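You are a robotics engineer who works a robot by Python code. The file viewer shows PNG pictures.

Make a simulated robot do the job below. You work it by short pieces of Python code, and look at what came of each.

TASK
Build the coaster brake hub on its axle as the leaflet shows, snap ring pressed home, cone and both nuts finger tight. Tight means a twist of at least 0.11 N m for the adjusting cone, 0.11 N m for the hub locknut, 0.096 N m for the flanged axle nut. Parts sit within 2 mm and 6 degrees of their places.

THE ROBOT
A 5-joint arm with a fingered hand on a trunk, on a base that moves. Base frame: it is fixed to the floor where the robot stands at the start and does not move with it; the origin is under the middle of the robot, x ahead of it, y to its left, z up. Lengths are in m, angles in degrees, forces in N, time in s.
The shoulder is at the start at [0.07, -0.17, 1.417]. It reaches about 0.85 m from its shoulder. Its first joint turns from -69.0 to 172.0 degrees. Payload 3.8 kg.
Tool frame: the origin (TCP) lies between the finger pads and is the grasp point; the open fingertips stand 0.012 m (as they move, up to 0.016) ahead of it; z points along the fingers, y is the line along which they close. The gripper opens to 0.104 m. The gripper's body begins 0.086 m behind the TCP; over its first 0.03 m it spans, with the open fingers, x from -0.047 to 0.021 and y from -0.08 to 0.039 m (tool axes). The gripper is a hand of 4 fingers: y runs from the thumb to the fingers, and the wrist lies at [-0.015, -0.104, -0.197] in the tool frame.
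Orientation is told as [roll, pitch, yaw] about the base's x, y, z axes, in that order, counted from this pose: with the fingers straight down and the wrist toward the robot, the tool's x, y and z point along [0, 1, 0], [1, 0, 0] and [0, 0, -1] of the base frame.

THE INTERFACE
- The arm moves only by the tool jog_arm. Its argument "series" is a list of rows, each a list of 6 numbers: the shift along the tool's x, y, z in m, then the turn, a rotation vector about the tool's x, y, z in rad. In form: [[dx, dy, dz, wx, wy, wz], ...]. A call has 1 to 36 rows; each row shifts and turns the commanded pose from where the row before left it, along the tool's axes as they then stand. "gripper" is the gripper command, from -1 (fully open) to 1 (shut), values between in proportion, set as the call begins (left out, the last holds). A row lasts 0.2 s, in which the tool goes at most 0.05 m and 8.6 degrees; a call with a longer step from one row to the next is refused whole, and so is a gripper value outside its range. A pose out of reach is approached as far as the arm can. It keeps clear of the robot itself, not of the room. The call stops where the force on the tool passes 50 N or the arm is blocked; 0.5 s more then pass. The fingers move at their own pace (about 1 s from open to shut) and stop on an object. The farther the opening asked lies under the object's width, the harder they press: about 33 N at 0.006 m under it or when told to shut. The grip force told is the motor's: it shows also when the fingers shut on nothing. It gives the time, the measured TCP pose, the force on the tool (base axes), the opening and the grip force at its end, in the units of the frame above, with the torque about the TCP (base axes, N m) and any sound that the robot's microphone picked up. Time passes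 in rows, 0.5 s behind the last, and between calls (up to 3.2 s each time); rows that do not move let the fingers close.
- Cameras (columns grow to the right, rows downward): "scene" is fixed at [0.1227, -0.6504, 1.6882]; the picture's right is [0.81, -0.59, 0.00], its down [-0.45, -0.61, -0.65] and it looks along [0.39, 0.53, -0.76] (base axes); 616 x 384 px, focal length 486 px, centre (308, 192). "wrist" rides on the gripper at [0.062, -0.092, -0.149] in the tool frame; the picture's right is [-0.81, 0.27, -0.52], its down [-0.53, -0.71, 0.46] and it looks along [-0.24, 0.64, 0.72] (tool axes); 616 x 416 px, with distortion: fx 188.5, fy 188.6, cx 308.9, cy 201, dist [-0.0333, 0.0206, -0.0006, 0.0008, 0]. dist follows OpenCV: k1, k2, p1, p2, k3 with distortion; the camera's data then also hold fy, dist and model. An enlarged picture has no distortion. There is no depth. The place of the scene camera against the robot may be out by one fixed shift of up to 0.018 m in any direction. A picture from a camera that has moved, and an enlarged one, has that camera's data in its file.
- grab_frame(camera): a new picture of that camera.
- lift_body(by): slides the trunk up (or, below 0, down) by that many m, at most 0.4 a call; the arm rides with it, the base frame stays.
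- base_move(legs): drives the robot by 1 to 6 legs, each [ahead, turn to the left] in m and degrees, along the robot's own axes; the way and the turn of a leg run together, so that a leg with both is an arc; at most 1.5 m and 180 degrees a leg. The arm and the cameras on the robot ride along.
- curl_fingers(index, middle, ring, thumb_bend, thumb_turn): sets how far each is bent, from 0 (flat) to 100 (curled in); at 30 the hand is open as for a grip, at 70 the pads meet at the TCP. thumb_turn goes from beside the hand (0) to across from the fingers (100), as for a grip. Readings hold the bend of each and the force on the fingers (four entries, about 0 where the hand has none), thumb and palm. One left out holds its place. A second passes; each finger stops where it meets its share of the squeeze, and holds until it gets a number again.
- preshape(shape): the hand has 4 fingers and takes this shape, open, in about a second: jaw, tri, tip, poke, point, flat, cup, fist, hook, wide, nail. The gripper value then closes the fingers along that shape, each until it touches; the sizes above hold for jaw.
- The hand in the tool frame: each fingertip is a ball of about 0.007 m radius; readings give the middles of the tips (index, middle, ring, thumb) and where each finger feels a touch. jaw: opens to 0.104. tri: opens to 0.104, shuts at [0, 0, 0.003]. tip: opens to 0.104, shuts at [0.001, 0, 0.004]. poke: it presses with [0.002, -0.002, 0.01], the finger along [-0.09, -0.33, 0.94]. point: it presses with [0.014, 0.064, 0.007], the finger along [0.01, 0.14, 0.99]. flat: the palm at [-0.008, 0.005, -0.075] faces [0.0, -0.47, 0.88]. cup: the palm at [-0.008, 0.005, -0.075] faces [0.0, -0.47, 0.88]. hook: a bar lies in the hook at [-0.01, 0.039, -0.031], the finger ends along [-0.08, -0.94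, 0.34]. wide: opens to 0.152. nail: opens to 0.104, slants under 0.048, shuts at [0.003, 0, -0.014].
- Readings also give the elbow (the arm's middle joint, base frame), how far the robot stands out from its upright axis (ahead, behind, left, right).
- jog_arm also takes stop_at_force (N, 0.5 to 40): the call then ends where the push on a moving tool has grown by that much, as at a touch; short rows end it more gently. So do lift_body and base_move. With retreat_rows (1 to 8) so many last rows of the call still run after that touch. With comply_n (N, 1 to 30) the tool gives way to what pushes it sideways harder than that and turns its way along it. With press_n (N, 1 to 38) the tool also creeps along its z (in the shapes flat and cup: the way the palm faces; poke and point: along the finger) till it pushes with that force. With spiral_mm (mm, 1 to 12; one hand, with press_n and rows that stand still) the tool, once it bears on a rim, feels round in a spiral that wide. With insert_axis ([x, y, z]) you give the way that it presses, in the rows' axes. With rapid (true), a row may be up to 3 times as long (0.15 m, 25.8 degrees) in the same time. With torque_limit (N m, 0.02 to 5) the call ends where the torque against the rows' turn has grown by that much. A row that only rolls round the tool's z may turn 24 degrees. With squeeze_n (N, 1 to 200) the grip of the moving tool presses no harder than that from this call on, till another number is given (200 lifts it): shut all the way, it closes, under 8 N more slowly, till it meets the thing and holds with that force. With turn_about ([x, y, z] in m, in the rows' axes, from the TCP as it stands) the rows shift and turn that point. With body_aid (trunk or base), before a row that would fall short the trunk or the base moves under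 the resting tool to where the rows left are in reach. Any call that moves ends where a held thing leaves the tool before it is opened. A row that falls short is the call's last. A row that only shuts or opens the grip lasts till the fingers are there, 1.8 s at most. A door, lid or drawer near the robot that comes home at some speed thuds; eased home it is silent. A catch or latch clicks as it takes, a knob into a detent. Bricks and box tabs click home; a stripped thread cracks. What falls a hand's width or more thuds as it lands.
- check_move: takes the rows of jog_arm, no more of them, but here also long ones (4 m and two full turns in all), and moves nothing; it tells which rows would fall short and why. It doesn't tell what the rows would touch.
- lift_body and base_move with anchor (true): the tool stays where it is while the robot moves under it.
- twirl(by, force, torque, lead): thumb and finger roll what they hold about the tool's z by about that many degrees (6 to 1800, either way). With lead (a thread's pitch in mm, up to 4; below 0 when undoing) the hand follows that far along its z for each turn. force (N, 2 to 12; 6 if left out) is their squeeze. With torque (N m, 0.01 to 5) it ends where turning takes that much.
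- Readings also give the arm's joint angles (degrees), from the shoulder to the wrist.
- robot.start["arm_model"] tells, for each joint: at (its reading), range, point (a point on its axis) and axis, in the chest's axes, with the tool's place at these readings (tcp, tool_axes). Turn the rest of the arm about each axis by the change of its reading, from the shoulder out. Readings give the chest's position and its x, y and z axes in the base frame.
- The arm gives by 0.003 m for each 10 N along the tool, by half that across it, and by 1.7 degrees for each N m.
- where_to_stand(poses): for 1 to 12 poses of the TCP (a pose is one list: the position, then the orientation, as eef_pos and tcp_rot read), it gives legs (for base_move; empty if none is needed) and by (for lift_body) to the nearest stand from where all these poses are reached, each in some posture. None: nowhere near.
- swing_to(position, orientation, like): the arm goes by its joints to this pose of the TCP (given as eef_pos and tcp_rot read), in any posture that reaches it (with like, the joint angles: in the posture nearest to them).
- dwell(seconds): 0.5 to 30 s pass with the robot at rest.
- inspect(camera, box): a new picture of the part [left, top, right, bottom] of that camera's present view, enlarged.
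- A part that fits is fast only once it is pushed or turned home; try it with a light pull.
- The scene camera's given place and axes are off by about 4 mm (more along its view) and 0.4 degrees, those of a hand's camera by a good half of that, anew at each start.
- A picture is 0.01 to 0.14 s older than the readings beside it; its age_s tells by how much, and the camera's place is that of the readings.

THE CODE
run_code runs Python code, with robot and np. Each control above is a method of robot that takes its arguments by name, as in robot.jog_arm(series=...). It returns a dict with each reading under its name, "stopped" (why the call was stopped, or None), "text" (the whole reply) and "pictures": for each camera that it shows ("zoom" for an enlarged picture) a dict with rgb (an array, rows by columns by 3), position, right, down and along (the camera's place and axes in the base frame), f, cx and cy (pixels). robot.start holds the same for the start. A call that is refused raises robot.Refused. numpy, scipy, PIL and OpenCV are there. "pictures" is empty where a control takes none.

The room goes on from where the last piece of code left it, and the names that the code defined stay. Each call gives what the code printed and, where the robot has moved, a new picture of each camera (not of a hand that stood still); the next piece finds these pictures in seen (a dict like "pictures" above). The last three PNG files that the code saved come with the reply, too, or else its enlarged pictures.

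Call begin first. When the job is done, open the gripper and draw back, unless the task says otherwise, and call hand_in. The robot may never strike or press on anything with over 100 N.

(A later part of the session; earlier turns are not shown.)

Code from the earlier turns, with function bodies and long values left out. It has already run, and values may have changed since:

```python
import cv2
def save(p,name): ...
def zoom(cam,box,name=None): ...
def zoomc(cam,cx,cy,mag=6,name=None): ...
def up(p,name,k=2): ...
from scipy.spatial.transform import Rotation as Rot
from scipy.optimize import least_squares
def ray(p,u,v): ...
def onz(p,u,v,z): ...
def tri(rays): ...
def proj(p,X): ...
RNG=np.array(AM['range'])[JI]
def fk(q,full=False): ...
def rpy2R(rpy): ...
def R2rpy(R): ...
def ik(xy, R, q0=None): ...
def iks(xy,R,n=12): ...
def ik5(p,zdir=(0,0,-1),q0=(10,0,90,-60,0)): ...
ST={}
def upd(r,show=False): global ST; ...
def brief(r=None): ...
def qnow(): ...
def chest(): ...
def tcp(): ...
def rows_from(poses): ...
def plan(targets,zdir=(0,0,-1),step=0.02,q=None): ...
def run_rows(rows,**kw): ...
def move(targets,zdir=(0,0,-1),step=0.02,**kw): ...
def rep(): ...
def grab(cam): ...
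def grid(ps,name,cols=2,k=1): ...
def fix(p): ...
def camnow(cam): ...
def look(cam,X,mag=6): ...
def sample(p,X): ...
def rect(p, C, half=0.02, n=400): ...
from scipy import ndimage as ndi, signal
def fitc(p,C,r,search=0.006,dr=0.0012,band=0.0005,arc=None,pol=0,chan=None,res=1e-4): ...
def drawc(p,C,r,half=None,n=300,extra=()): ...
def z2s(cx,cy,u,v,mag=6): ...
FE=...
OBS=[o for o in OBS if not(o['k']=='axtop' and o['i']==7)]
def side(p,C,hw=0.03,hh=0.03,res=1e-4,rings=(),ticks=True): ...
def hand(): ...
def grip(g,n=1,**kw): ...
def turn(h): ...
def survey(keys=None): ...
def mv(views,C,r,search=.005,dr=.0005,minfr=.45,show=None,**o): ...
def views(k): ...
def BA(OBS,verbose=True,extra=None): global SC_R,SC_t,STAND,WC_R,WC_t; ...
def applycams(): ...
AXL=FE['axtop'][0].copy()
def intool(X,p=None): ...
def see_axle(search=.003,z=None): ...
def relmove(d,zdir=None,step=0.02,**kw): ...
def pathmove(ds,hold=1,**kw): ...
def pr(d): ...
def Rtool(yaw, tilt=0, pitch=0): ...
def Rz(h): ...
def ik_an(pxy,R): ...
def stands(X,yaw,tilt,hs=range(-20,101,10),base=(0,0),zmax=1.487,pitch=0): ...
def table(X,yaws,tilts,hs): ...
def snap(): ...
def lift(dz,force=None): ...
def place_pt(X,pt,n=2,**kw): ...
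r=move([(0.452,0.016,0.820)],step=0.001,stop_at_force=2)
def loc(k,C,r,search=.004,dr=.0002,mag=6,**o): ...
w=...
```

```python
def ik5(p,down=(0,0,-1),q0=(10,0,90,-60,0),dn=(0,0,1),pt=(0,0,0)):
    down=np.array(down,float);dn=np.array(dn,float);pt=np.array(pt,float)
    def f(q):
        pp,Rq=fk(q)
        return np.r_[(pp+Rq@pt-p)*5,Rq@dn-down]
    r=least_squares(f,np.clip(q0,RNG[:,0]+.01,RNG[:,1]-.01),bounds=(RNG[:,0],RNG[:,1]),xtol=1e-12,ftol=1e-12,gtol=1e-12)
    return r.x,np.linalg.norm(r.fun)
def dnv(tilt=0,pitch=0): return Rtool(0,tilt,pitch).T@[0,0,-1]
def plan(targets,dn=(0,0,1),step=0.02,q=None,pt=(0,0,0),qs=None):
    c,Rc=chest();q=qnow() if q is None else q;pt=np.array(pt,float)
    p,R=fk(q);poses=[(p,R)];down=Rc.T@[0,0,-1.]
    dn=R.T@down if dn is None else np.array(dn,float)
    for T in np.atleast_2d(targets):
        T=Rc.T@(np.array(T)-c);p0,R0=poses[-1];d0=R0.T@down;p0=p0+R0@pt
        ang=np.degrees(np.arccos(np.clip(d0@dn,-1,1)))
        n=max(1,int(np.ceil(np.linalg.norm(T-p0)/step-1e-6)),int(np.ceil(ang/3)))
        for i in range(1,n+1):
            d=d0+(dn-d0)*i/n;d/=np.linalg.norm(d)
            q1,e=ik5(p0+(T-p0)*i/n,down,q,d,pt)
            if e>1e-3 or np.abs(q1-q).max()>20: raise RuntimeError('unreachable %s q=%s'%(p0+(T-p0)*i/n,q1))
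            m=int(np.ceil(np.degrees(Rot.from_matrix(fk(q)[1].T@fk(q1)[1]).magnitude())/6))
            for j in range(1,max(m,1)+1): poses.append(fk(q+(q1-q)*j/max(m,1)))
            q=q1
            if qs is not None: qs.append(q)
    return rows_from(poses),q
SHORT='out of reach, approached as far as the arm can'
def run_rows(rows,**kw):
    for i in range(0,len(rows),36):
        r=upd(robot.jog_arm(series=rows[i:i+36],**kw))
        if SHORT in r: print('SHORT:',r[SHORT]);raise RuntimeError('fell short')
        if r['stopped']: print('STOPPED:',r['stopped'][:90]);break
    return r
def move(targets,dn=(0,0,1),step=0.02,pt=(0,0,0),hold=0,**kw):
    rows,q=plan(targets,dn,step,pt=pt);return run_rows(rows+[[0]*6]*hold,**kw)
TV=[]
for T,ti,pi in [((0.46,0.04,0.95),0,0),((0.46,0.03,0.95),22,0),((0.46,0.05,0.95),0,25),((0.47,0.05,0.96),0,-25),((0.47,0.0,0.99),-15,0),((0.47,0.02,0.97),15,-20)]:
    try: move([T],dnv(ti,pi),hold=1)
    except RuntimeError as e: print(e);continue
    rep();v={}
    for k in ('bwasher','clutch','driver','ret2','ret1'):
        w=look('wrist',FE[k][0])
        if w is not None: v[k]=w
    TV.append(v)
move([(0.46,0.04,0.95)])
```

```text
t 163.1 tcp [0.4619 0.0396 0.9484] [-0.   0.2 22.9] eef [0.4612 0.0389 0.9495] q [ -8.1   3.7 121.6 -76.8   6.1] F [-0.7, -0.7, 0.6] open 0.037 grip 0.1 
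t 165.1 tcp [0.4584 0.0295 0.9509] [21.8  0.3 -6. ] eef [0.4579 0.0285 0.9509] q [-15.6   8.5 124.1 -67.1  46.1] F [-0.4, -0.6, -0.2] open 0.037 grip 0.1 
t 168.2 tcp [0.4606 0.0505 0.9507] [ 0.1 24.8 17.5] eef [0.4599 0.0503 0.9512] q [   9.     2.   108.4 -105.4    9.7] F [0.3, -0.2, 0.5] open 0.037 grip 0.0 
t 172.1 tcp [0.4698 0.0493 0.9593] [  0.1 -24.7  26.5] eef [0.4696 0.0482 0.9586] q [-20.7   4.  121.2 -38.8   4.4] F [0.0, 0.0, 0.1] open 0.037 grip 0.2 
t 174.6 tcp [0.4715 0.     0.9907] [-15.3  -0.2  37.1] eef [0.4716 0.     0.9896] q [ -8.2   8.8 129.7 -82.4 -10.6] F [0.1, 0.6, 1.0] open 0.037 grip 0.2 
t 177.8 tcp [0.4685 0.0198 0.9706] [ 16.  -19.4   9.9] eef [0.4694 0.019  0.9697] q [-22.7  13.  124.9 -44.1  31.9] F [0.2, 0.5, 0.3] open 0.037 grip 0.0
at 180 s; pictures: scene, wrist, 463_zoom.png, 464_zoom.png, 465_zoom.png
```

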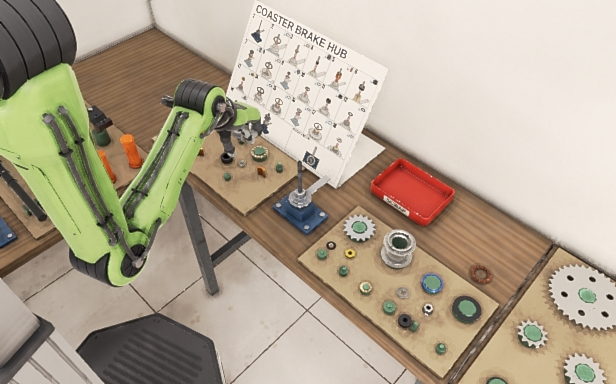

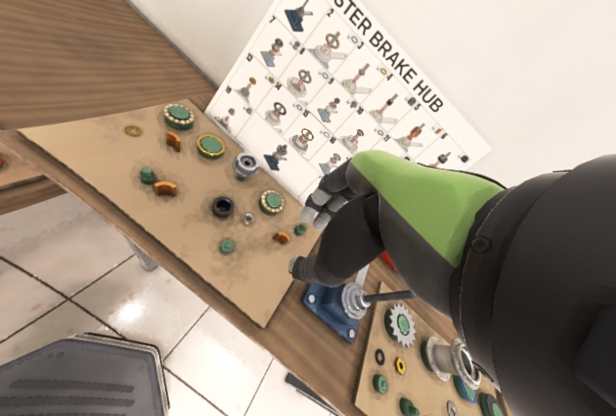

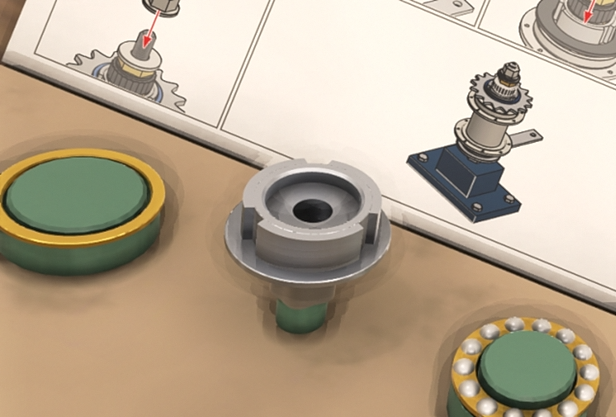

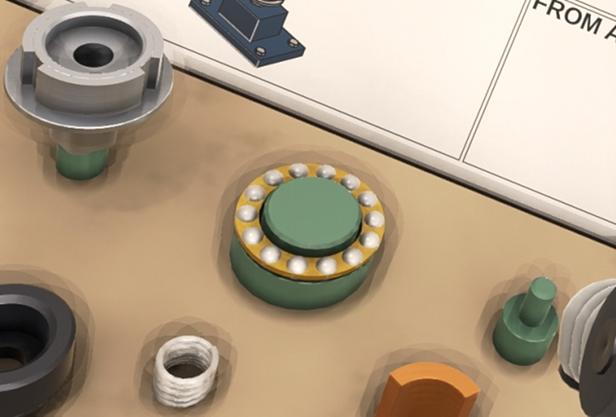

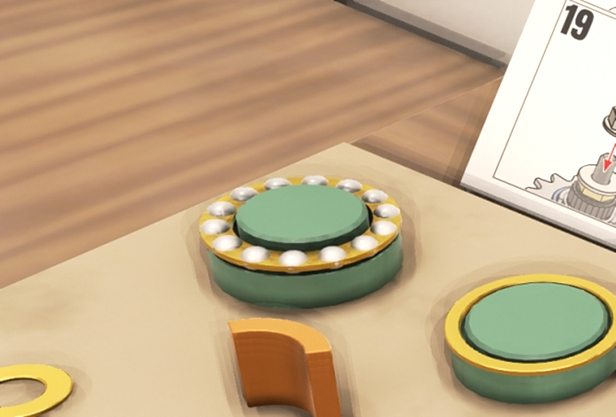

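```python
for i,v in enumerate(TV):
    for k,p in v.items():
        C,r,o=FE[k];c,rr,e,fr=fitc(p,C,r,search=.006,dr=.0002,**o);print(i,k,((c-C)*1e3).round(1),round(fr,2),end=' | ')
        if fr>(0.85 if k in('driver','bwasher') else 0.65): OBS.append(dict(k=k,i=200+i,s=3,p=p,uv=proj(p,c)[0]))
    print()
cams=BA(OBS);applycams()
```

```text
0 bwasher [ 0.5 -0.4  0. ] 0.97 | 0 clutch [ 0.6 -0.2  0. ] 0.83 | 0 driver [ 0.7 -0.3  0. ] 1.0 | 0 ret2 [ 0.7 -0.3  0. ] 0.72 | 0 ret1 [ 0.5 -0.2  0. ] 0.81 | 
1 bwasher [ 0.8 -0.9  0. ] 0.99 | 1 clutch [ 0.6 -0.6  0. ] 0.84 | 1 driver [ 0.5 -0.9  0. ] 1.0 | 1 ret2 [ 0.4 -0.8  0. ] 0.66 | 1 ret1 [ 0.7 -1.   0. ] 0.84 | 
2 bwasher [2.7 1.6 0. ] 0.92 | 2 clutch [2.9 1.4 0. ] 0.83 | 2 driver [2.9 1.2 0. ] 1.0 | 2 ret2 [2.7 1.1 0. ] 0.7 | 2 ret1 [2.8 1.6 0. ] 0.91 | 
3 bwasher [-3.  -3.6  0. ] 0.84 | 3 clutch [-3.3 -2.   0. ] 0.82 | 3 driver [-4.2 -2.8  0. ] 1.0 | 3 ret2 [-4.  -1.8  0. ] 0.77 | 3 ret1 [-3.7 -4.   0. ] 0.62 | 
4 bwasher [-0.2  0.6  0. ] 0.99 | 4 clutch [0.1 0.6 0. ] 0.81 | 4 driver [0.1 0.6 0. ] 1.0 | 4 ret2 [0.2 0.6 0. ] 0.69 | 4 ret1 [-0.2  0.8  0. ] 0.81 | 
5 bwasher [-0.7 -2.1  0. ] 0.97 | 5 clutch [-0.8 -1.5  0. ] 0.68 | 5 driver [-0.9 -1.5  0. ] 1.0 | 5 ret2 [-0.8 -1.3  0. ] 0.77 | 5 ret1 [-1. -2.  0.] 0.71 | 
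wrist [ 0.08  1.06  3.55 -1.98 -0.61  0.51] [0.37 0.41 0.51 0.83 0.78 1.08]
scene [  0.21  -1.42 -10.41  -5.22  -3.42  -5.1 ] [1.81 1.01 1.34 0.94 1.41 1.48]
stands [[-0.37 -0.5  -0.26 -0.06  0.15 -0.61]
 [ 0.38 -0.1  -0.12 -0.09 -0.02  0.33]
 [ 0.42  0.78  0.28  0.11 -0.16  0.58]
 [-0.44 -0.12  0.14  0.03  0.03 -0.09]]
axtop [ 0.5214 -0.0907  0.9713] [0.68 0.75 0.71]
boltR [ 0.5538 -0.131   0.815 ] [0.7  0.77 0.78]
bwasher [0.4394 0.3122 0.8115] [0.8  0.87 0.75]
clutch [0.4682 0.1445 0.8268] [0.68 0.74 0.7 ]
cone [ 0.5216 -0.4296  0.8238] [0.88 0.83 0.83]
driver [0.5305 0.18   0.8538] [0.73 0.79 0.71]
fnut [ 0.5771 -0.437   0.8213] [0.9  0.89 0.83]
kwasher [ 0.5194 -0.2074  0.811 ] [0.72 0.74 0.77]
locknut [ 0.5375 -0.2485  0.8161] [0.74 0.76 0.78]
ret1 [0.5065 0.318  0.8289] [0.84 0.91 0.74]
ret2 [0.5423 0.1109 0.8289] [0.71 0.77 0.72]
swasher [ 0.5646 -0.3812  0.8122] [0.85 0.84 0.84]
rms 0.06256556100640097 dq [0.0355 0.0351 0.03   0.027  0.0173]
[]
at 180 s; pictures: none, as the robot has not moved
```

```python
AXL=FE['axtop'][0].copy();ZB=0.8102
P={k:FE[k][0].copy() for k in FE}
def gval(w): return float(np.clip(1-w/0.052,-1,1))
def ptnow(pt): t,R=tcp();return t+R@np.array(pt)
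def wig(X,pt,dn=(0,0,1),off=(-.003,-.004,.004)):
    X=np.array(X);return move([X+off,X],dn,pt=pt,hold=1)
def servo(locf,z,pt,dn=(0,0,1),tol=.0005,n=5,off=(-.003,-.004,.004),ztol=.0008):
    """bring tool point pt over the located centre, at height z"""
    for i in range(n+1):
        c=locf();X=np.array([c[0],c[1],z]);e=X-ptnow(pt);print('  servo err',(e*1e3).round(2))
        if (np.hypot(*e[:2])<tol and abs(e[2])<ztol) or i==n: break
        wig(X,pt,dn,off)
    return X
def locator(k,**kw):
    def f():
        C,r,o=FE[k];c,rr,fr,w=loc(k,C,r,**{**o,**kw});f.w=w;f.c=c;f.r=rr
        if fr<0.35: print('  weak fit',k,fr)
        return c
    return f
grip(gval(0.054));hand()
PT_TRI=np.array([-0.0004,-0.0006,0.0036])
lf=locator('ret2')
move([(P['ret2'][0]-.02,P['ret2'][1],0.92),(P['ret2'][0],P['ret2'][1],0.875)],pt=PT_TRI);rep()
X=servo(lf,0.845,PT_TRI);rep()
grid([drawc(lf.w,lf.c,lf.r,half=.03,n=400),look('wrist',tcp()[0],3),look('scene',tcp()[0]+[0,0,.02],4)],'a.png')
```

```text
tri open 0.0527 bend [49.0, 49.0, 95.0, 52.0, 100.0] tips [[0.0082, 0.0342, 0.0042], [-0.0085, 0.0344, 0.0038], [-0.025, -0.0079, -0.0549], [0.0002, -0.0355, 0.0029]] ff [0.0, 0.0, 0.1, 0.1, 0.1, 0.1] grip 0.1
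t 182.9 tcp [0.541  0.1114 0.878 ] [ 0.2 -0.1 27.9] eef [0.5414 0.1105 0.8767] q [  7.2  -0.6  90.4 -60.5  -0.7] F [-0.8, 0.0, -0.5] open 0.0527 grip 0.0 
  servo err [  2.29  -0.1  -29.36]
  servo err [-1.2  -0.73  0.08]
  servo err [-0.45  1.06 -0.77]
  servo err [-0.07 -0.73 -0.16]
  servo err [ 0.03  0.17 -0.03]
t 186.6 tcp [0.5438 0.1106 0.8486] [ 0.1  0.  27.8] eef [0.5434 0.111  0.8482] q [  7.6  -0.5  84.1 -54.7  -0.6] F [-0.4, 0.5, -0.2] open 0.0527 grip 0.0
at 187 s; pictures: scene, wrist, a.png
```

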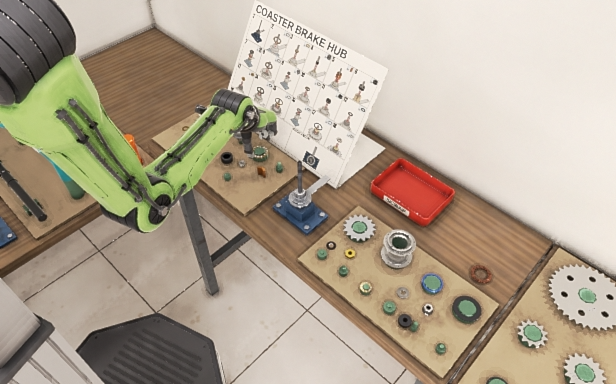

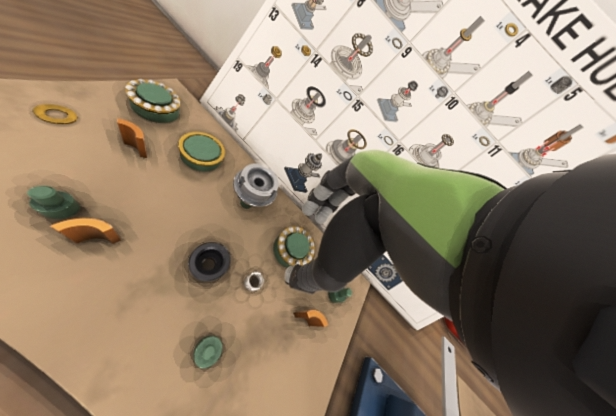

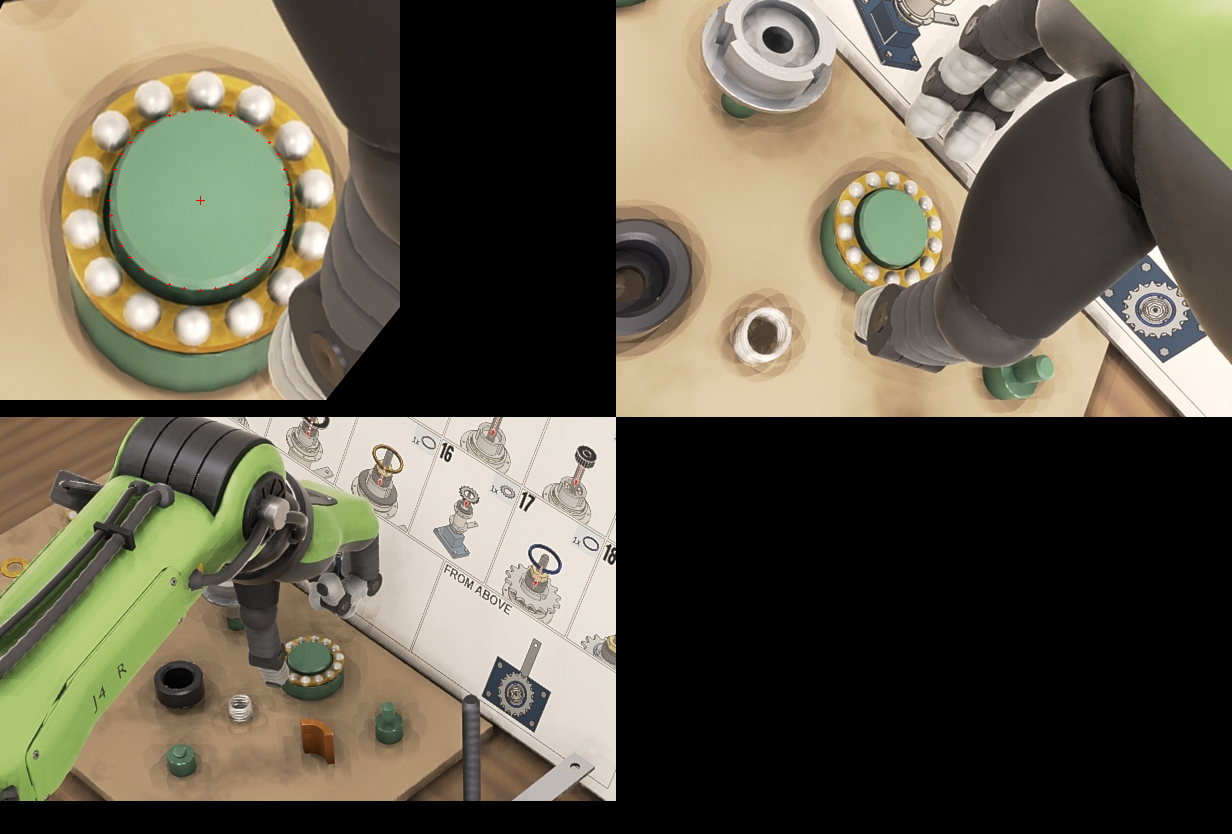

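```python
move([(X[0],X[1],0.825)],pt=PT_TRI,step=.004,stop_at_force=3);rep()
X=servo(lf,0.825,PT_TRI,off=(-.002,-.002,.004),tol=.0006);rep()
a=look('wrist',tcp()[0],4)
grip(1,n=1,squeeze_n=6);hand();upd(robot.dwell(seconds=1));hand();rep();print(ST['text'])
b=look('wrist',tcp()[0],4)
grid([a,b,look('scene',tcp()[0],6)],'a.png')
```

```text
t 188.1 tcp [0.5431 0.11   0.8288] [-0.1  0.  28.1] eef [0.5413 0.1095 0.8292] q [  7.9  -0.5  79.7 -50.6  -1. ] F [0.1, -0.7, 0.1] open 0.0527 grip 0.1 
  servo err [ 0.39  0.48 -0.24]
  servo err [-0.21 -0.34  0.85]
  servo err [ 0.71 -0.16 -0.05]
  servo err [-0.37  0.29 -0.04]
t 190.5 tcp [0.5444 0.1097 0.8286] [-0.  -0.1 27.9] eef [0.5443 0.1109 0.8282] q [  8.   -0.4  79.5 -50.4  -0.7] F [-0.5, -0.4, -0.7] open 0.0527 grip 0.1 
tri open 0.0361 bend [57.0, 57.0, 98.0, 55.0, 100.0] tips [[0.0092, 0.0247, 0.0031], [-0.0088, 0.0246, 0.0039], [-0.0244, -0.0065, -0.0589], [-0.0006, -0.0271, 0.0035]] ff [2.6, 2.5, 0.1, 0.0, 5.0, 0.0] grip 5.6
tri open 0.0359 bend [57.0, 57.0, 100.0, 55.0, 100.0] tips [[0.0092, 0.0247, 0.0031], [-0.0091, 0.0235, 0.0033], [-0.0254, -0.005, -0.0652], [-0.0006, -0.0271, 0.0035]] ff [2.5, 2.7, 0.0, 0.0, 5.0, 0.0] grip 6.0
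t 193.0 tcp [0.5422 0.1107 0.8283] [-0.  -0.1 27.9] eef [0.5444 0.1108 0.8285] q [  8.   -0.4  79.5 -50.4  -0.7] F [0.35, -0.04, 0.07] open 0.0359 grip 6.0 
time: 193.0
eef_pos: [0.5444, 0.1108, 0.8285]
tcp_rot: [0.0, -0.1, 27.9]
ft_force: [0.4, -0.1, -0.1]
mean force: [0.35, -0.04, 0.07]
ft_torque: [0.0, 0.0, 0.02]
opening: 0.0359
grip_force: 6.0
shape: tri
bend: [57.0, 57.0, 100.0, 55.0, 100.0]
finger forces: [2.5, 2.7, 0.0, 0.0, 5.0, 0.0]
fingertips: [[0.0092, 0.0247, 0.0031], [-0.0091, 0.0235, 0.0033], [-0.0254, -0.005, -0.0652], [-0.0006, -0.0271, 0.0035]]
touch: [[0.0072, 0.0193, 0.0034], [-0.0077, 0.0186, 0.0044], -, [0.0004, -0.021, 0.0034]]
joint angles: [8.0, -0.4, 0.0, 79.5, 0.0, -50.4, -0.7]
elbow: [0.2069, -0.0805, 1.0672]
trunk travel left (down, up): [-0.852, 0.088]
robot x, y, heading: [-0.0, -0.0006, 27.3]
stands out: [0.595, 0.272, 0.309, 0.309]
chest position: [-0.0005, 0.0001, 1.3995]
chest axes: [[0.8888, 0.4582, -0.0001], [-0.4582, 0.8888, 0.0001], [0.0001, -0.0001, 1.0]]
at 193 s; pictures: scene, wrist, a.png
```

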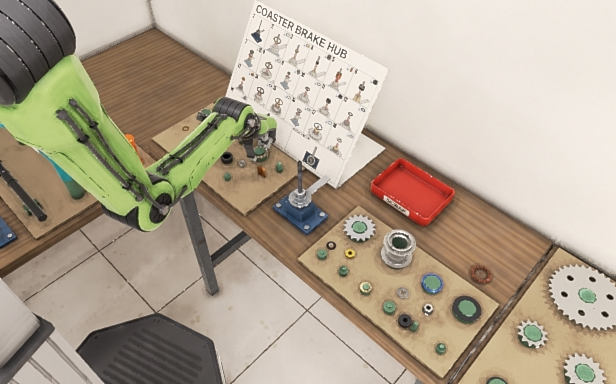

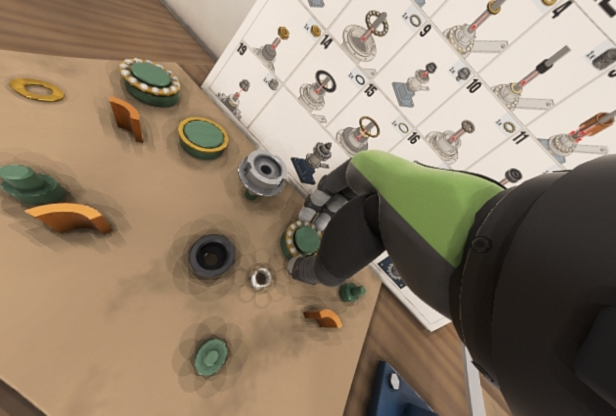

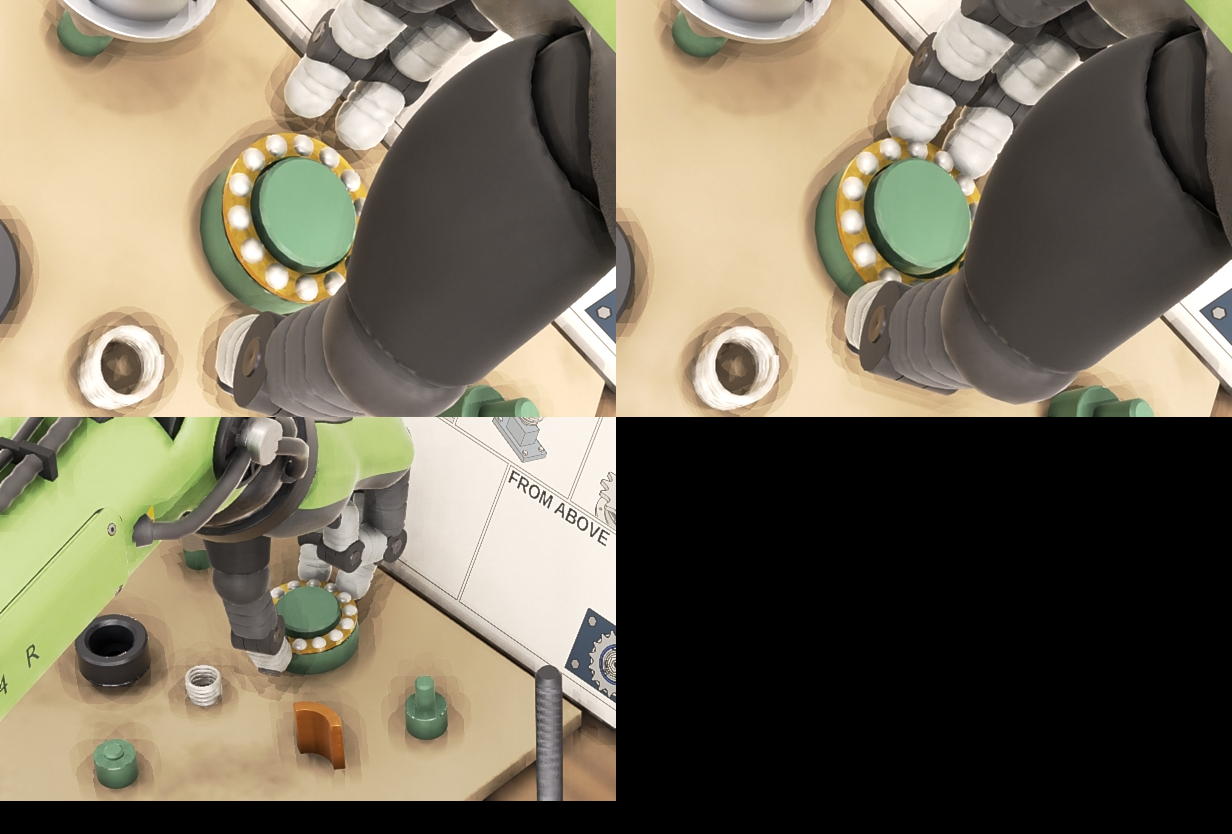

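```python
def hand():
    print(ST['shape'],'open',ST['opening'],'bend',ST['bend'],'tips',ST['fingertips'],'ff',ST['finger forces'],'grip',ST['grip_force'],'touch',ST.get('touch'))
lift(0.02,4);rep();hand()
a=look('wrist',tcp()[0],4)
p0=tcp()[0]
move([p0+[-.02,-.01,.06],(0.47,0.06,1.02)]);turn(7.3);rep();hand()
move([(AXL[0],AXL[1],0.99)],pt=PT_TRI,hold=1);rep()
grid([a,look('wrist',tcp()[0],5),look('scene',tcp()[0]-[0,0,.01],6)],'a.png')
```

```text
t 194.8 tcp [0.5421 0.1103 0.8476] [-0.  -0.1 27.9] eef [0.5437 0.111  0.8464] q [  8.   -0.4  79.5 -50.4  -0.7] F [-0.2, 0.4, -0.1] open 0.0359 grip 6.4 
tri open 0.0359 bend [57.0, 57.0, 100.0, 55.0, 100.0] tips [[0.0092, 0.0247, 0.0031], [-0.0091, 0.0235, 0.0033], [-0.0254, -0.005, -0.0652], [-0.0006, -0.0271, 0.0035]] ff [2.5, 2.6, 0.1, 0.0, 5.1, 0.1] grip 6.4 touch [[0.0078, 0.0194, 0.0043], [-0.0072, 0.0189, 0.0037], None, [0.0002, -0.0212, 0.0024]]
chest [-0.0007 -0.0009  1.4186] heading 7.67 [-0.0058, 0.0007, 7.8]
t 199.3 tcp [ 0.4634 -0.1014  1.0211] [0.1 0.3 5.8] eef [ 0.4646 -0.1021  1.0217] q [ -0.9   1.3 126.3 -88.7   2.4] F [-0.7, 0.1, -0.4] open 0.0359 grip 5.8 
tri open 0.0359 bend [57.0, 57.0, 100.0, 55.0, 100.0] tips [[0.0092, 0.0247, 0.0031], [-0.0091, 0.0235, 0.0033], [-0.0254, -0.005, -0.0652], [-0.0006, -0.0271, 0.0035]] ff [2.4, 2.5, 0.0, 0.1, 4.9, 0.0] grip 5.8 touch [[0.0065, 0.019, 0.0044], [-0.0065, 0.0182, 0.0037], None, [0.0007, -0.0207, 0.0031]]
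t 200.8 tcp [ 0.5208 -0.0904  0.9945] [-0.1  0.1  6.9] eef [ 0.5229 -0.0896  0.9947] q [  6.3   0.6 111.8 -81.2   0.9] F [0.2, -0.5, -0.4] open 0.0359 grip 6.1
at 201 s; pictures: scene, wrist, a.png
```

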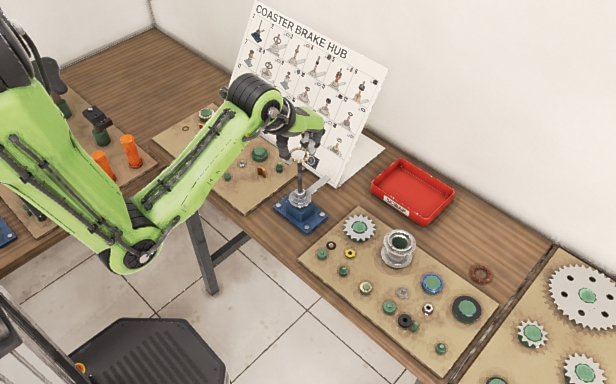

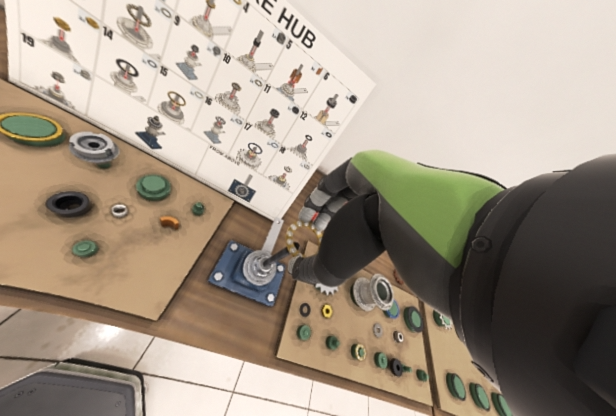

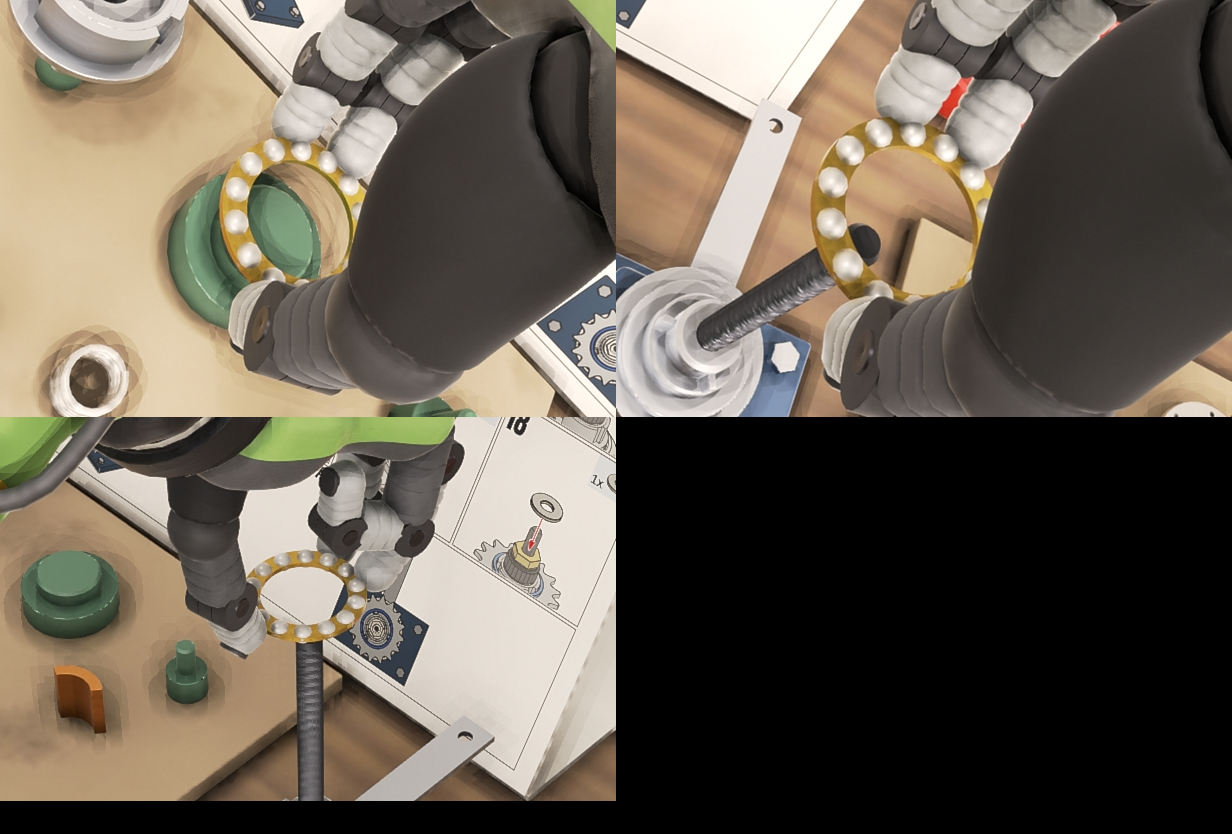

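```python
move([(AXL[0],AXL[1],0.93)],pt=PT_TRI,step=.01)
move([(AXL[0],AXL[1],0.8875)],pt=PT_TRI,step=.005,stop_at_force=2,hold=1);rep();hand()
def sideimg(p,C,hw,hh,res=1e-4):
    return side(p,C,hw,hh,res,ticks=False).astype(np.float32)
def viewax(p,C):
    d=np.array(C)-p['position'];d[2]=0;d/=np.linalg.norm(d);return d,np.array([d[1],-d[0],0])
def axle_off(p,z,hh=.003,r=.00475):
    """sideways offset of the axle's outline from AXL, as seen in p about height z"""
    C=np.array([AXL[0],AXL[1],z]);im=sideimg(p,C,.010,hh,5e-5).mean((0,2));g=np.gradient(ndi.gaussian_filter1d(im,1.5));a=(np.arange(len(im))+.5)*5e-5-.010
    n=int(round(2*r/5e-5));sc=[(np.sqrt(max(-g[i],0))+np.sqrt(max(g[i+m],0)),i,m) for m in range(n-8,n+5) for i in range(len(g)-m)];_,i,m=max(sc)
    return (a[i]+a[i+m])/2,m*5e-5
def fitballs(p,C,rb=.0177,n=14,rr=.0024,search=.003):
    C=np.array(C);half=rb+.008;N=int(2*half/1e-4);half=N*1e-4/2
    im=rect(p,C,half,N).astype(np.float32);y=(im[...,0]-im[...,2])/(im[...,0]+im[...,2]+20)
    k=np.hypot(*np.mgrid[-40:41,-40:41])*1e-4;din=(k<rr*.9)*1.;din/=din.sum();dout=((k>rr*1.1)&(k<rr*1.35))*1.;dout/=dout.sum()
    S=signal.fftconvolve(y,dout-din,'same')
    def sc(x):
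        th=x[2]+np.arange(n)*2*np.pi/n
        v=ndi.map_coordinates(S,[(half-x[0]-rb*np.cos(th))/1e-4-.5,(half-x[1]-rb*np.sin(th))/1e-4-.5],order=1);return np.maximum(v,0).sum()
    g=np.arange(-search,search+1e-9,.0004)
    x=max(((a,b,t) for a in g for b in g for t in np.arange(0,2*np.pi/n,.03)),key=sc)
    from scipy.optimize import minimize
    x=minimize(lambda u:-sc([u[0]*1e-3,u[1]*1e-3,u[2]*.05]),[x[0]*1e3,x[1]*1e3,x[2]/.05],method='Nelder-Mead',options=dict(xatol=.01,initial_simplex=np.array([x[0]*1e3,x[1]*1e3,x[2]/.05])+np.r_[np.zeros((1,3)),np.eye(3)*.3])).x
    c=C+[x[0]*1e-3,x[1]*1e-3,0];vis=rect(p,c,half,400).copy()
    for th in x[2]*.05+np.arange(n)*2*np.pi/n: cv2.circle(vis,(int(200-rb*np.sin(th)/half*200),int(200-rb*np.cos(th)/half*200)),int(rr/half*200),(255,0,0),1)
    return c,vis
Cn=ptnow(PT_TRI);s=look('scene',Cn);w=look('wrist',Cn)
cs,v1=fitballs(s,Cn);cw,v2=fitballs(w,Cn)
for p,c in((s,cs),(w,cw)):
    d,e=viewax(p,AXL);print('ring lateral',(c-AXL)@e*1e3,'along',(c-AXL)@d*1e3,'axle',[np.round(np.array(axle_off(p,z))*1e3,2) for z in(.892,.895,.91)])
grid([v1,v2],'a.png');grid([side(s,AXL*[1,1,0]+[0,0,.885],.03,.04),side(w,AXL*[1,1,0]+[0,0,.885],.03,.04)],'b.png')
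```

```text
t 205.1 tcp [ 0.5222 -0.0901  0.891 ] [ 0.1 -0.1  6.8] eef [ 0.5232 -0.0898  0.8912] q [  2.8   0.5  94.6 -60.3   1. ] F [0.1, 0.5, 0.5] open 0.0359 grip 5.4 
tri open 0.0359 bend [57.0, 57.0, 100.0, 55.0, 100.0] tips [[0.0092, 0.0247, 0.0031], [-0.0091, 0.0235, 0.0033], [-0.0254, -0.005, -0.0652], [-0.0006, -0.0271, 0.0035]] ff [2.5, 2.6, 0.1, 0.1, 4.9, 0.1] grip 5.4 touch [[0.0063, 0.019, 0.0041], [-0.0077, 0.0196, 0.0039], None, [-0.0003, -0.0214, 0.0034]]
ring lateral -0.5468471346969149 along 1.3865987680024943 axle [array([0.07, 9.3 ]), array([0.07, 9.3 ]), array([0.05, 9.35])]
ring lateral -0.22994668296281023 along -1.0507127306221744 axle [array([0.5 , 9.55]), array([0.5 , 9.55]), array([0.63, 9.7 ])]
at 205 s; pictures: scene, wrist, a.png, b.png
```

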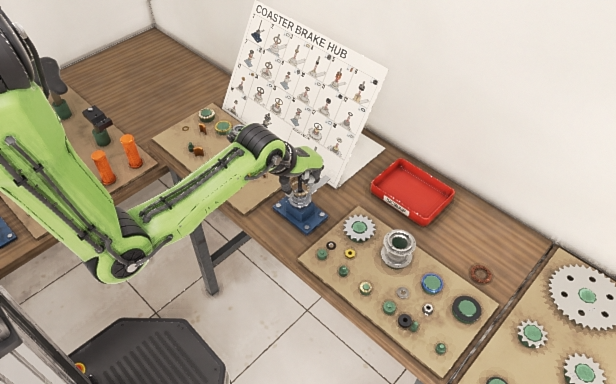

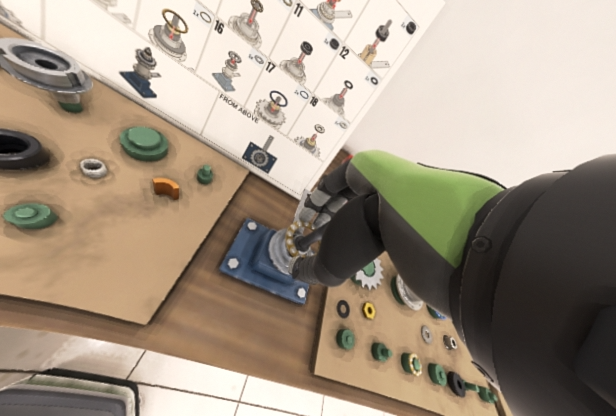

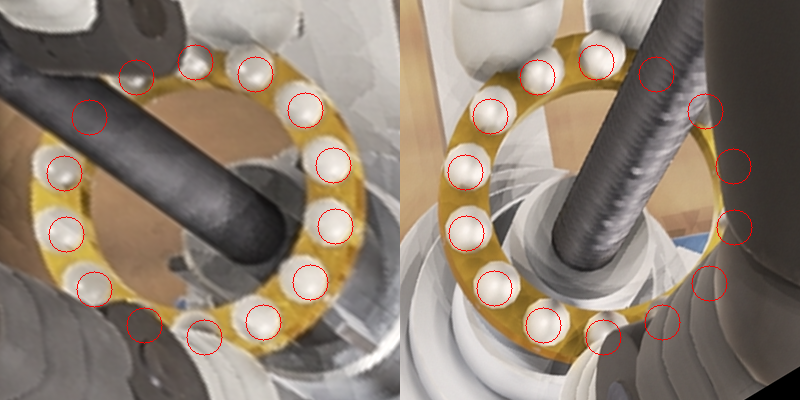

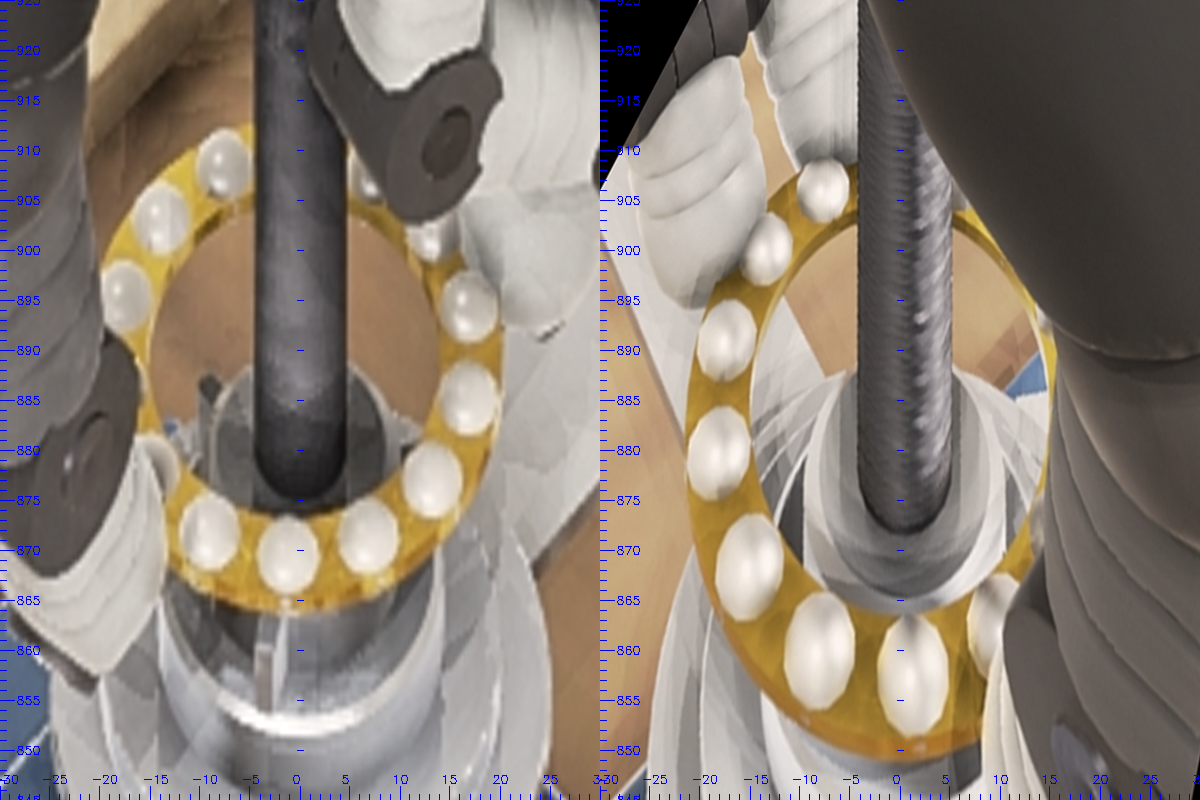

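```python
def solve2(meas):
    A=np.array([e[:2] for e,v in meas]);b=np.array([v for e,v in meas]);return np.r_[np.linalg.lstsq(A,b,rcond=None)[0],0]
def ring_off(pt=PT_TRI,za=.895):
    Cn=ptnow(pt);meas=[];vis=[]
    for cam in('scene','wrist'):
        p=look(cam,Cn);c,v=fitballs(p,Cn,rb=.0179,rr=.0030);d,e=viewax(p,AXL);a,wd=axle_off(p,za)
        meas.append((e,(c-AXL)@e-a));vis.append(v)
    ring_off.vis=vis
    return solve2(meas)
def servo2(offf,z,pt,dn=(0,0,1),tol=.0003,n=8,off=(-.002,-.002,.003),ztol=.001,gain=1.0):
    for i in range(n+1):
        o=offf();Xn=ptnow(pt);print('  off',(o[:2]*1e3).round(2),'z',round(Xn[2],4))
        if (np.hypot(*o[:2])<tol and abs(Xn[2]-z)<ztol) or i==n: break
        X=Xn-gain*o;X[2]=z;wig(X,pt,dn,off)
    return o
servo2(ring_off,0.8868,PT_TRI);rep();hand()
grid(ring_off.vis,'a.png')
```

```text
off [-0.28  0.71] z 0.8874
  off [0.04 0.3 ] z 0.8872
t 206.1 tcp [ 0.523  -0.09    0.8908] [ 0.1 -0.2  6.8] eef [ 0.5231 -0.09    0.8914] q [  2.9   0.5  94.4 -60.1   1. ] F [0.7, 0.1, -1.0] open 0.0359 grip 6.2 
tri open 0.0359 bend [57.0, 57.0, 100.0, 55.0, 100.0] tips [[0.0092, 0.0247, 0.0031], [-0.0091, 0.0235, 0.0033], [-0.0254, -0.005, -0.0652], [-0.0006, -0.0271, 0.0035]] ff [2.5, 2.6, 0.0, 0.0, 4.9, 0.0] grip 6.2 touch [[0.0072, 0.0195, 0.0043], [-0.0071, 0.0193, 0.0042], None, [-0.0002, -0.0199, 0.0026]]
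at 206 s; pictures: scene, wrist, a.png
```

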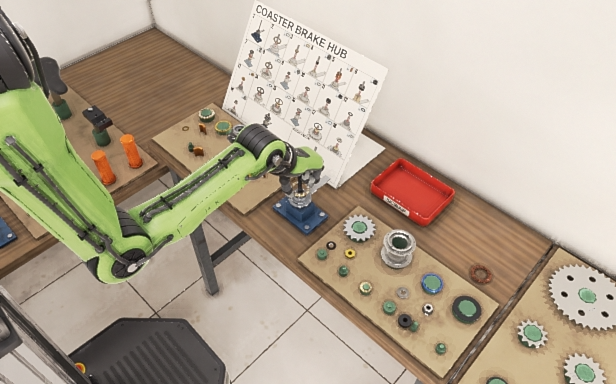

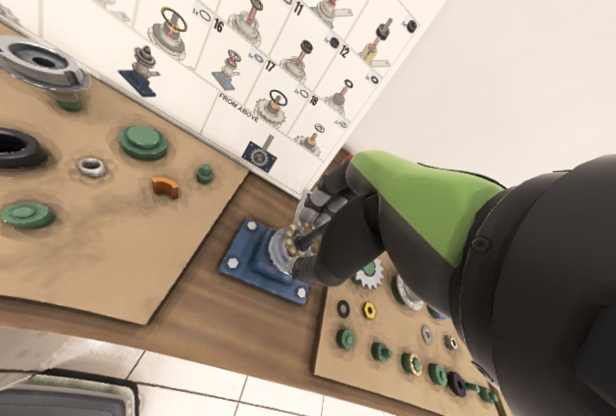

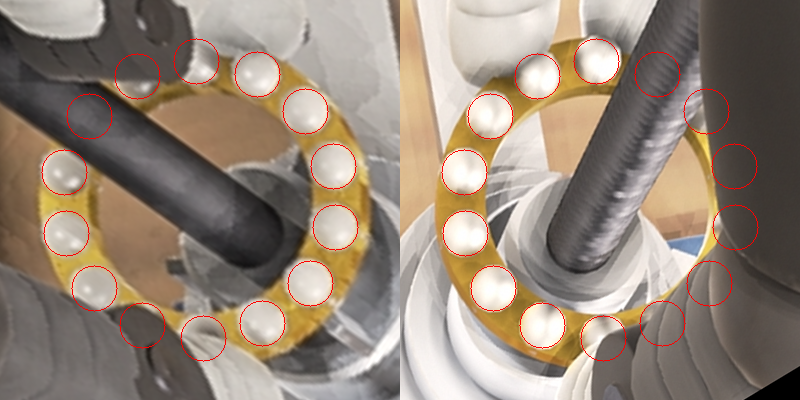

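```python
r=grip(gval(0.052),n=2);hand();print([l for l in r['text'].split('\n') if 'sound' in l or 'hear' in l])
move([(AXL[0],AXL[1],0.99)],pt=PT_TRI,step=.01);rep()
def axview(z=.875,hw=.03,hh=.04,name='a.png',rings=()):
    C=AXL*[1,1,0]+[0,0,z];s=look('scene',C);w=look('wrist',C)
    grid([side(s,C,hw,hh,rings=rings),side(w,C,hw,hh,rings=rings)],name);return s,w
s,w=axview(.868)
```

```text
tri open 0.0509 bend [50.0, 50.0, 96.0, 51.0, 100.0] tips [[0.0093, 0.0333, 0.0036], [-0.0093, 0.0328, 0.0036], [-0.0248, -0.0076, -0.0557], [-0.0005, -0.0343, 0.0029]] ff [0.0, 0.1, 0.1, 0.1, 0.1, 0.0] grip 0.1 touch None
[]
t 210.1 tcp [ 0.5223 -0.091   0.9922] [-0.1 -0.1  6.8] eef [ 0.5226 -0.0893  0.9926] q [  6.2   0.7 111.4 -80.5   1. ] F [0.0, 0.2, -0.5] open 0.0512 grip 0.0
at 210 s; pictures: scene, wrist, a.png
```

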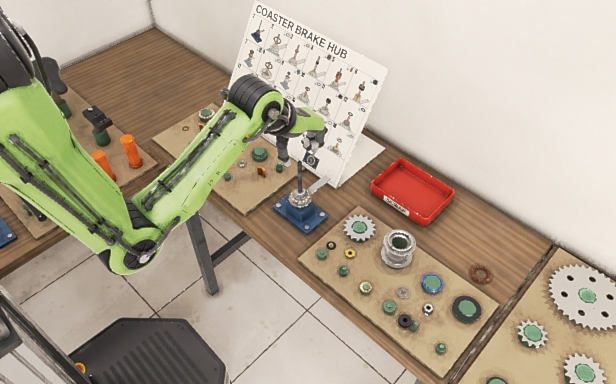

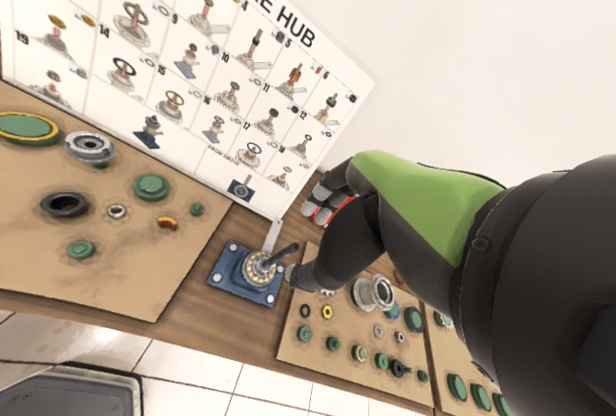

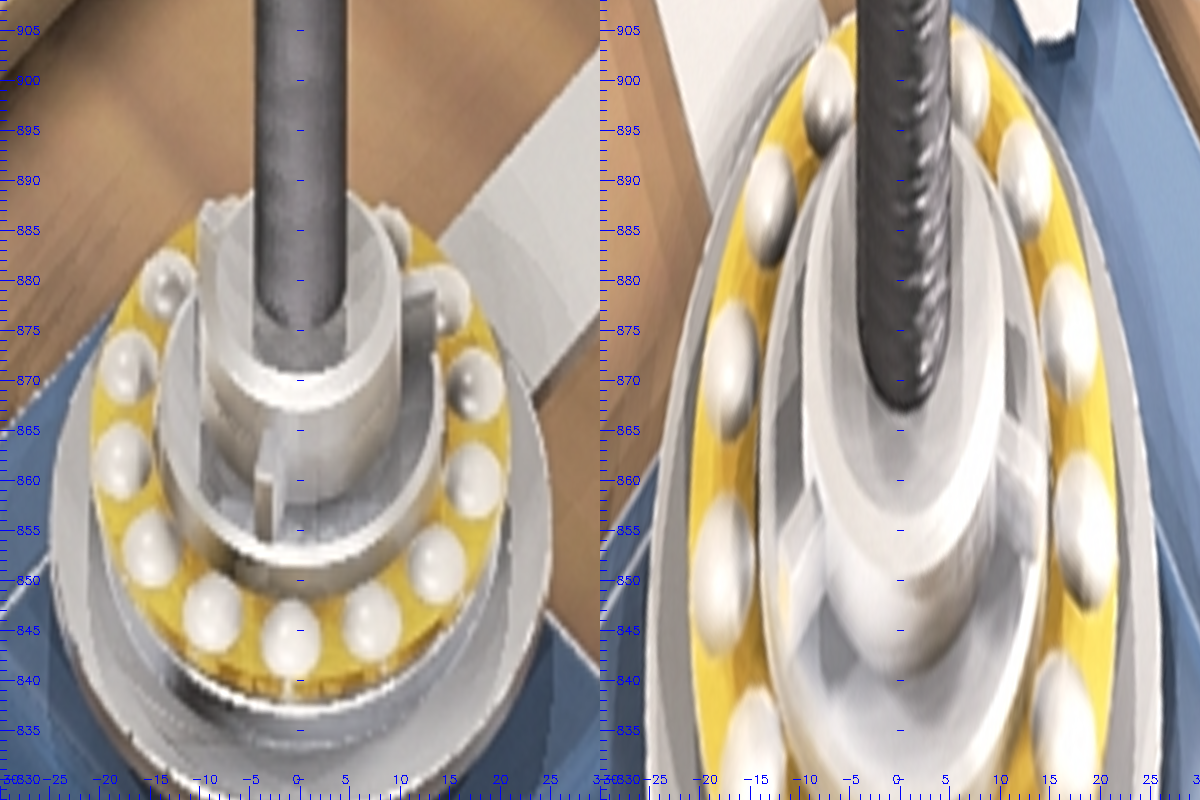

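```python
move([(0.46,-0.10,1.03)])
upd(robot.preshape(shape='nail'));grip(0.42,n=3,squeeze_n=5);hand()
turn(52)
PT_NAIL=np.array([0.0022,-0.0003,-0.007])
lf=locator('bwasher')
move([(P['bwasher'][0],P['bwasher'][1],0.90),(P['bwasher'][0],P['bwasher'][1],0.85)],pt=PT_NAIL);rep()
X=servo(lf,0.828,PT_NAIL);rep();hand()
grid([drawc(lf.w,lf.c,lf.r,half=.03,n=400),look('wrist',tcp()[0],3),look('scene',tcp()[0]+[0,0,.02],4)],'a.png')
```

```text
nail open 0.0302 bend [70.0, 93.0, 95.0, 50.0, 100.0] tips [[0.0016, 0.0227, -0.0142], [-0.0091, -0.0034, -0.0477], [-0.0252, -0.0069, -0.0544], [0.001, -0.0225, -0.0147]] ff [0.1, 0.1, 0.0, 0.0, 0.1, 0.0] grip 0.2 touch None
chest [-0.0003 -0.0009  1.4186] heading 51.59 [0.0016, -0.0001, 51.5]
t 219.3 tcp [0.4413 0.3126 0.8418] [ 0.1 -0.2 51.8] eef [0.4423 0.3116 0.8417] q [  5.7  -0.3  81.2 -49.7  -0.3] F [0.5, 1.1, -0.4] open 0.0306 grip 0.1 
  servo err [ -0.77  -2.39 -20.8 ]
  servo err [ 0.34  0.67 -0.61]
  servo err [-0.78 -0.6   0.13]
  servo err [ 0.44 -0.65 -0.87]
  servo err [-0.9   0.11  0.4 ]
  servo err [ 0.57  0.42 -0.5 ]
t 223.5 tcp [0.4409 0.3084 0.8215] [ 0.1  0.  51.7] eef [0.4408 0.3091 0.8209] q [  5.7  -0.2  77.1 -45.8  -0.2] F [0.5, -0.8, -0.4] open 0.0306 grip 0.0 
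nail open 0.0306 bend [70.0, 93.0, 95.0, 50.0, 100.0] tips [[0.0016, 0.0227, -0.0142], [-0.0091, -0.0034, -0.0477], [-0.0252, -0.0069, -0.0544], [0.001, -0.0225, -0.0147]] ff [0.0, 0.1, 0.1, 0.0, 0.1, 0.0] grip 0.0 touch None
at 224 s; pictures: scene, wrist, a.png
```

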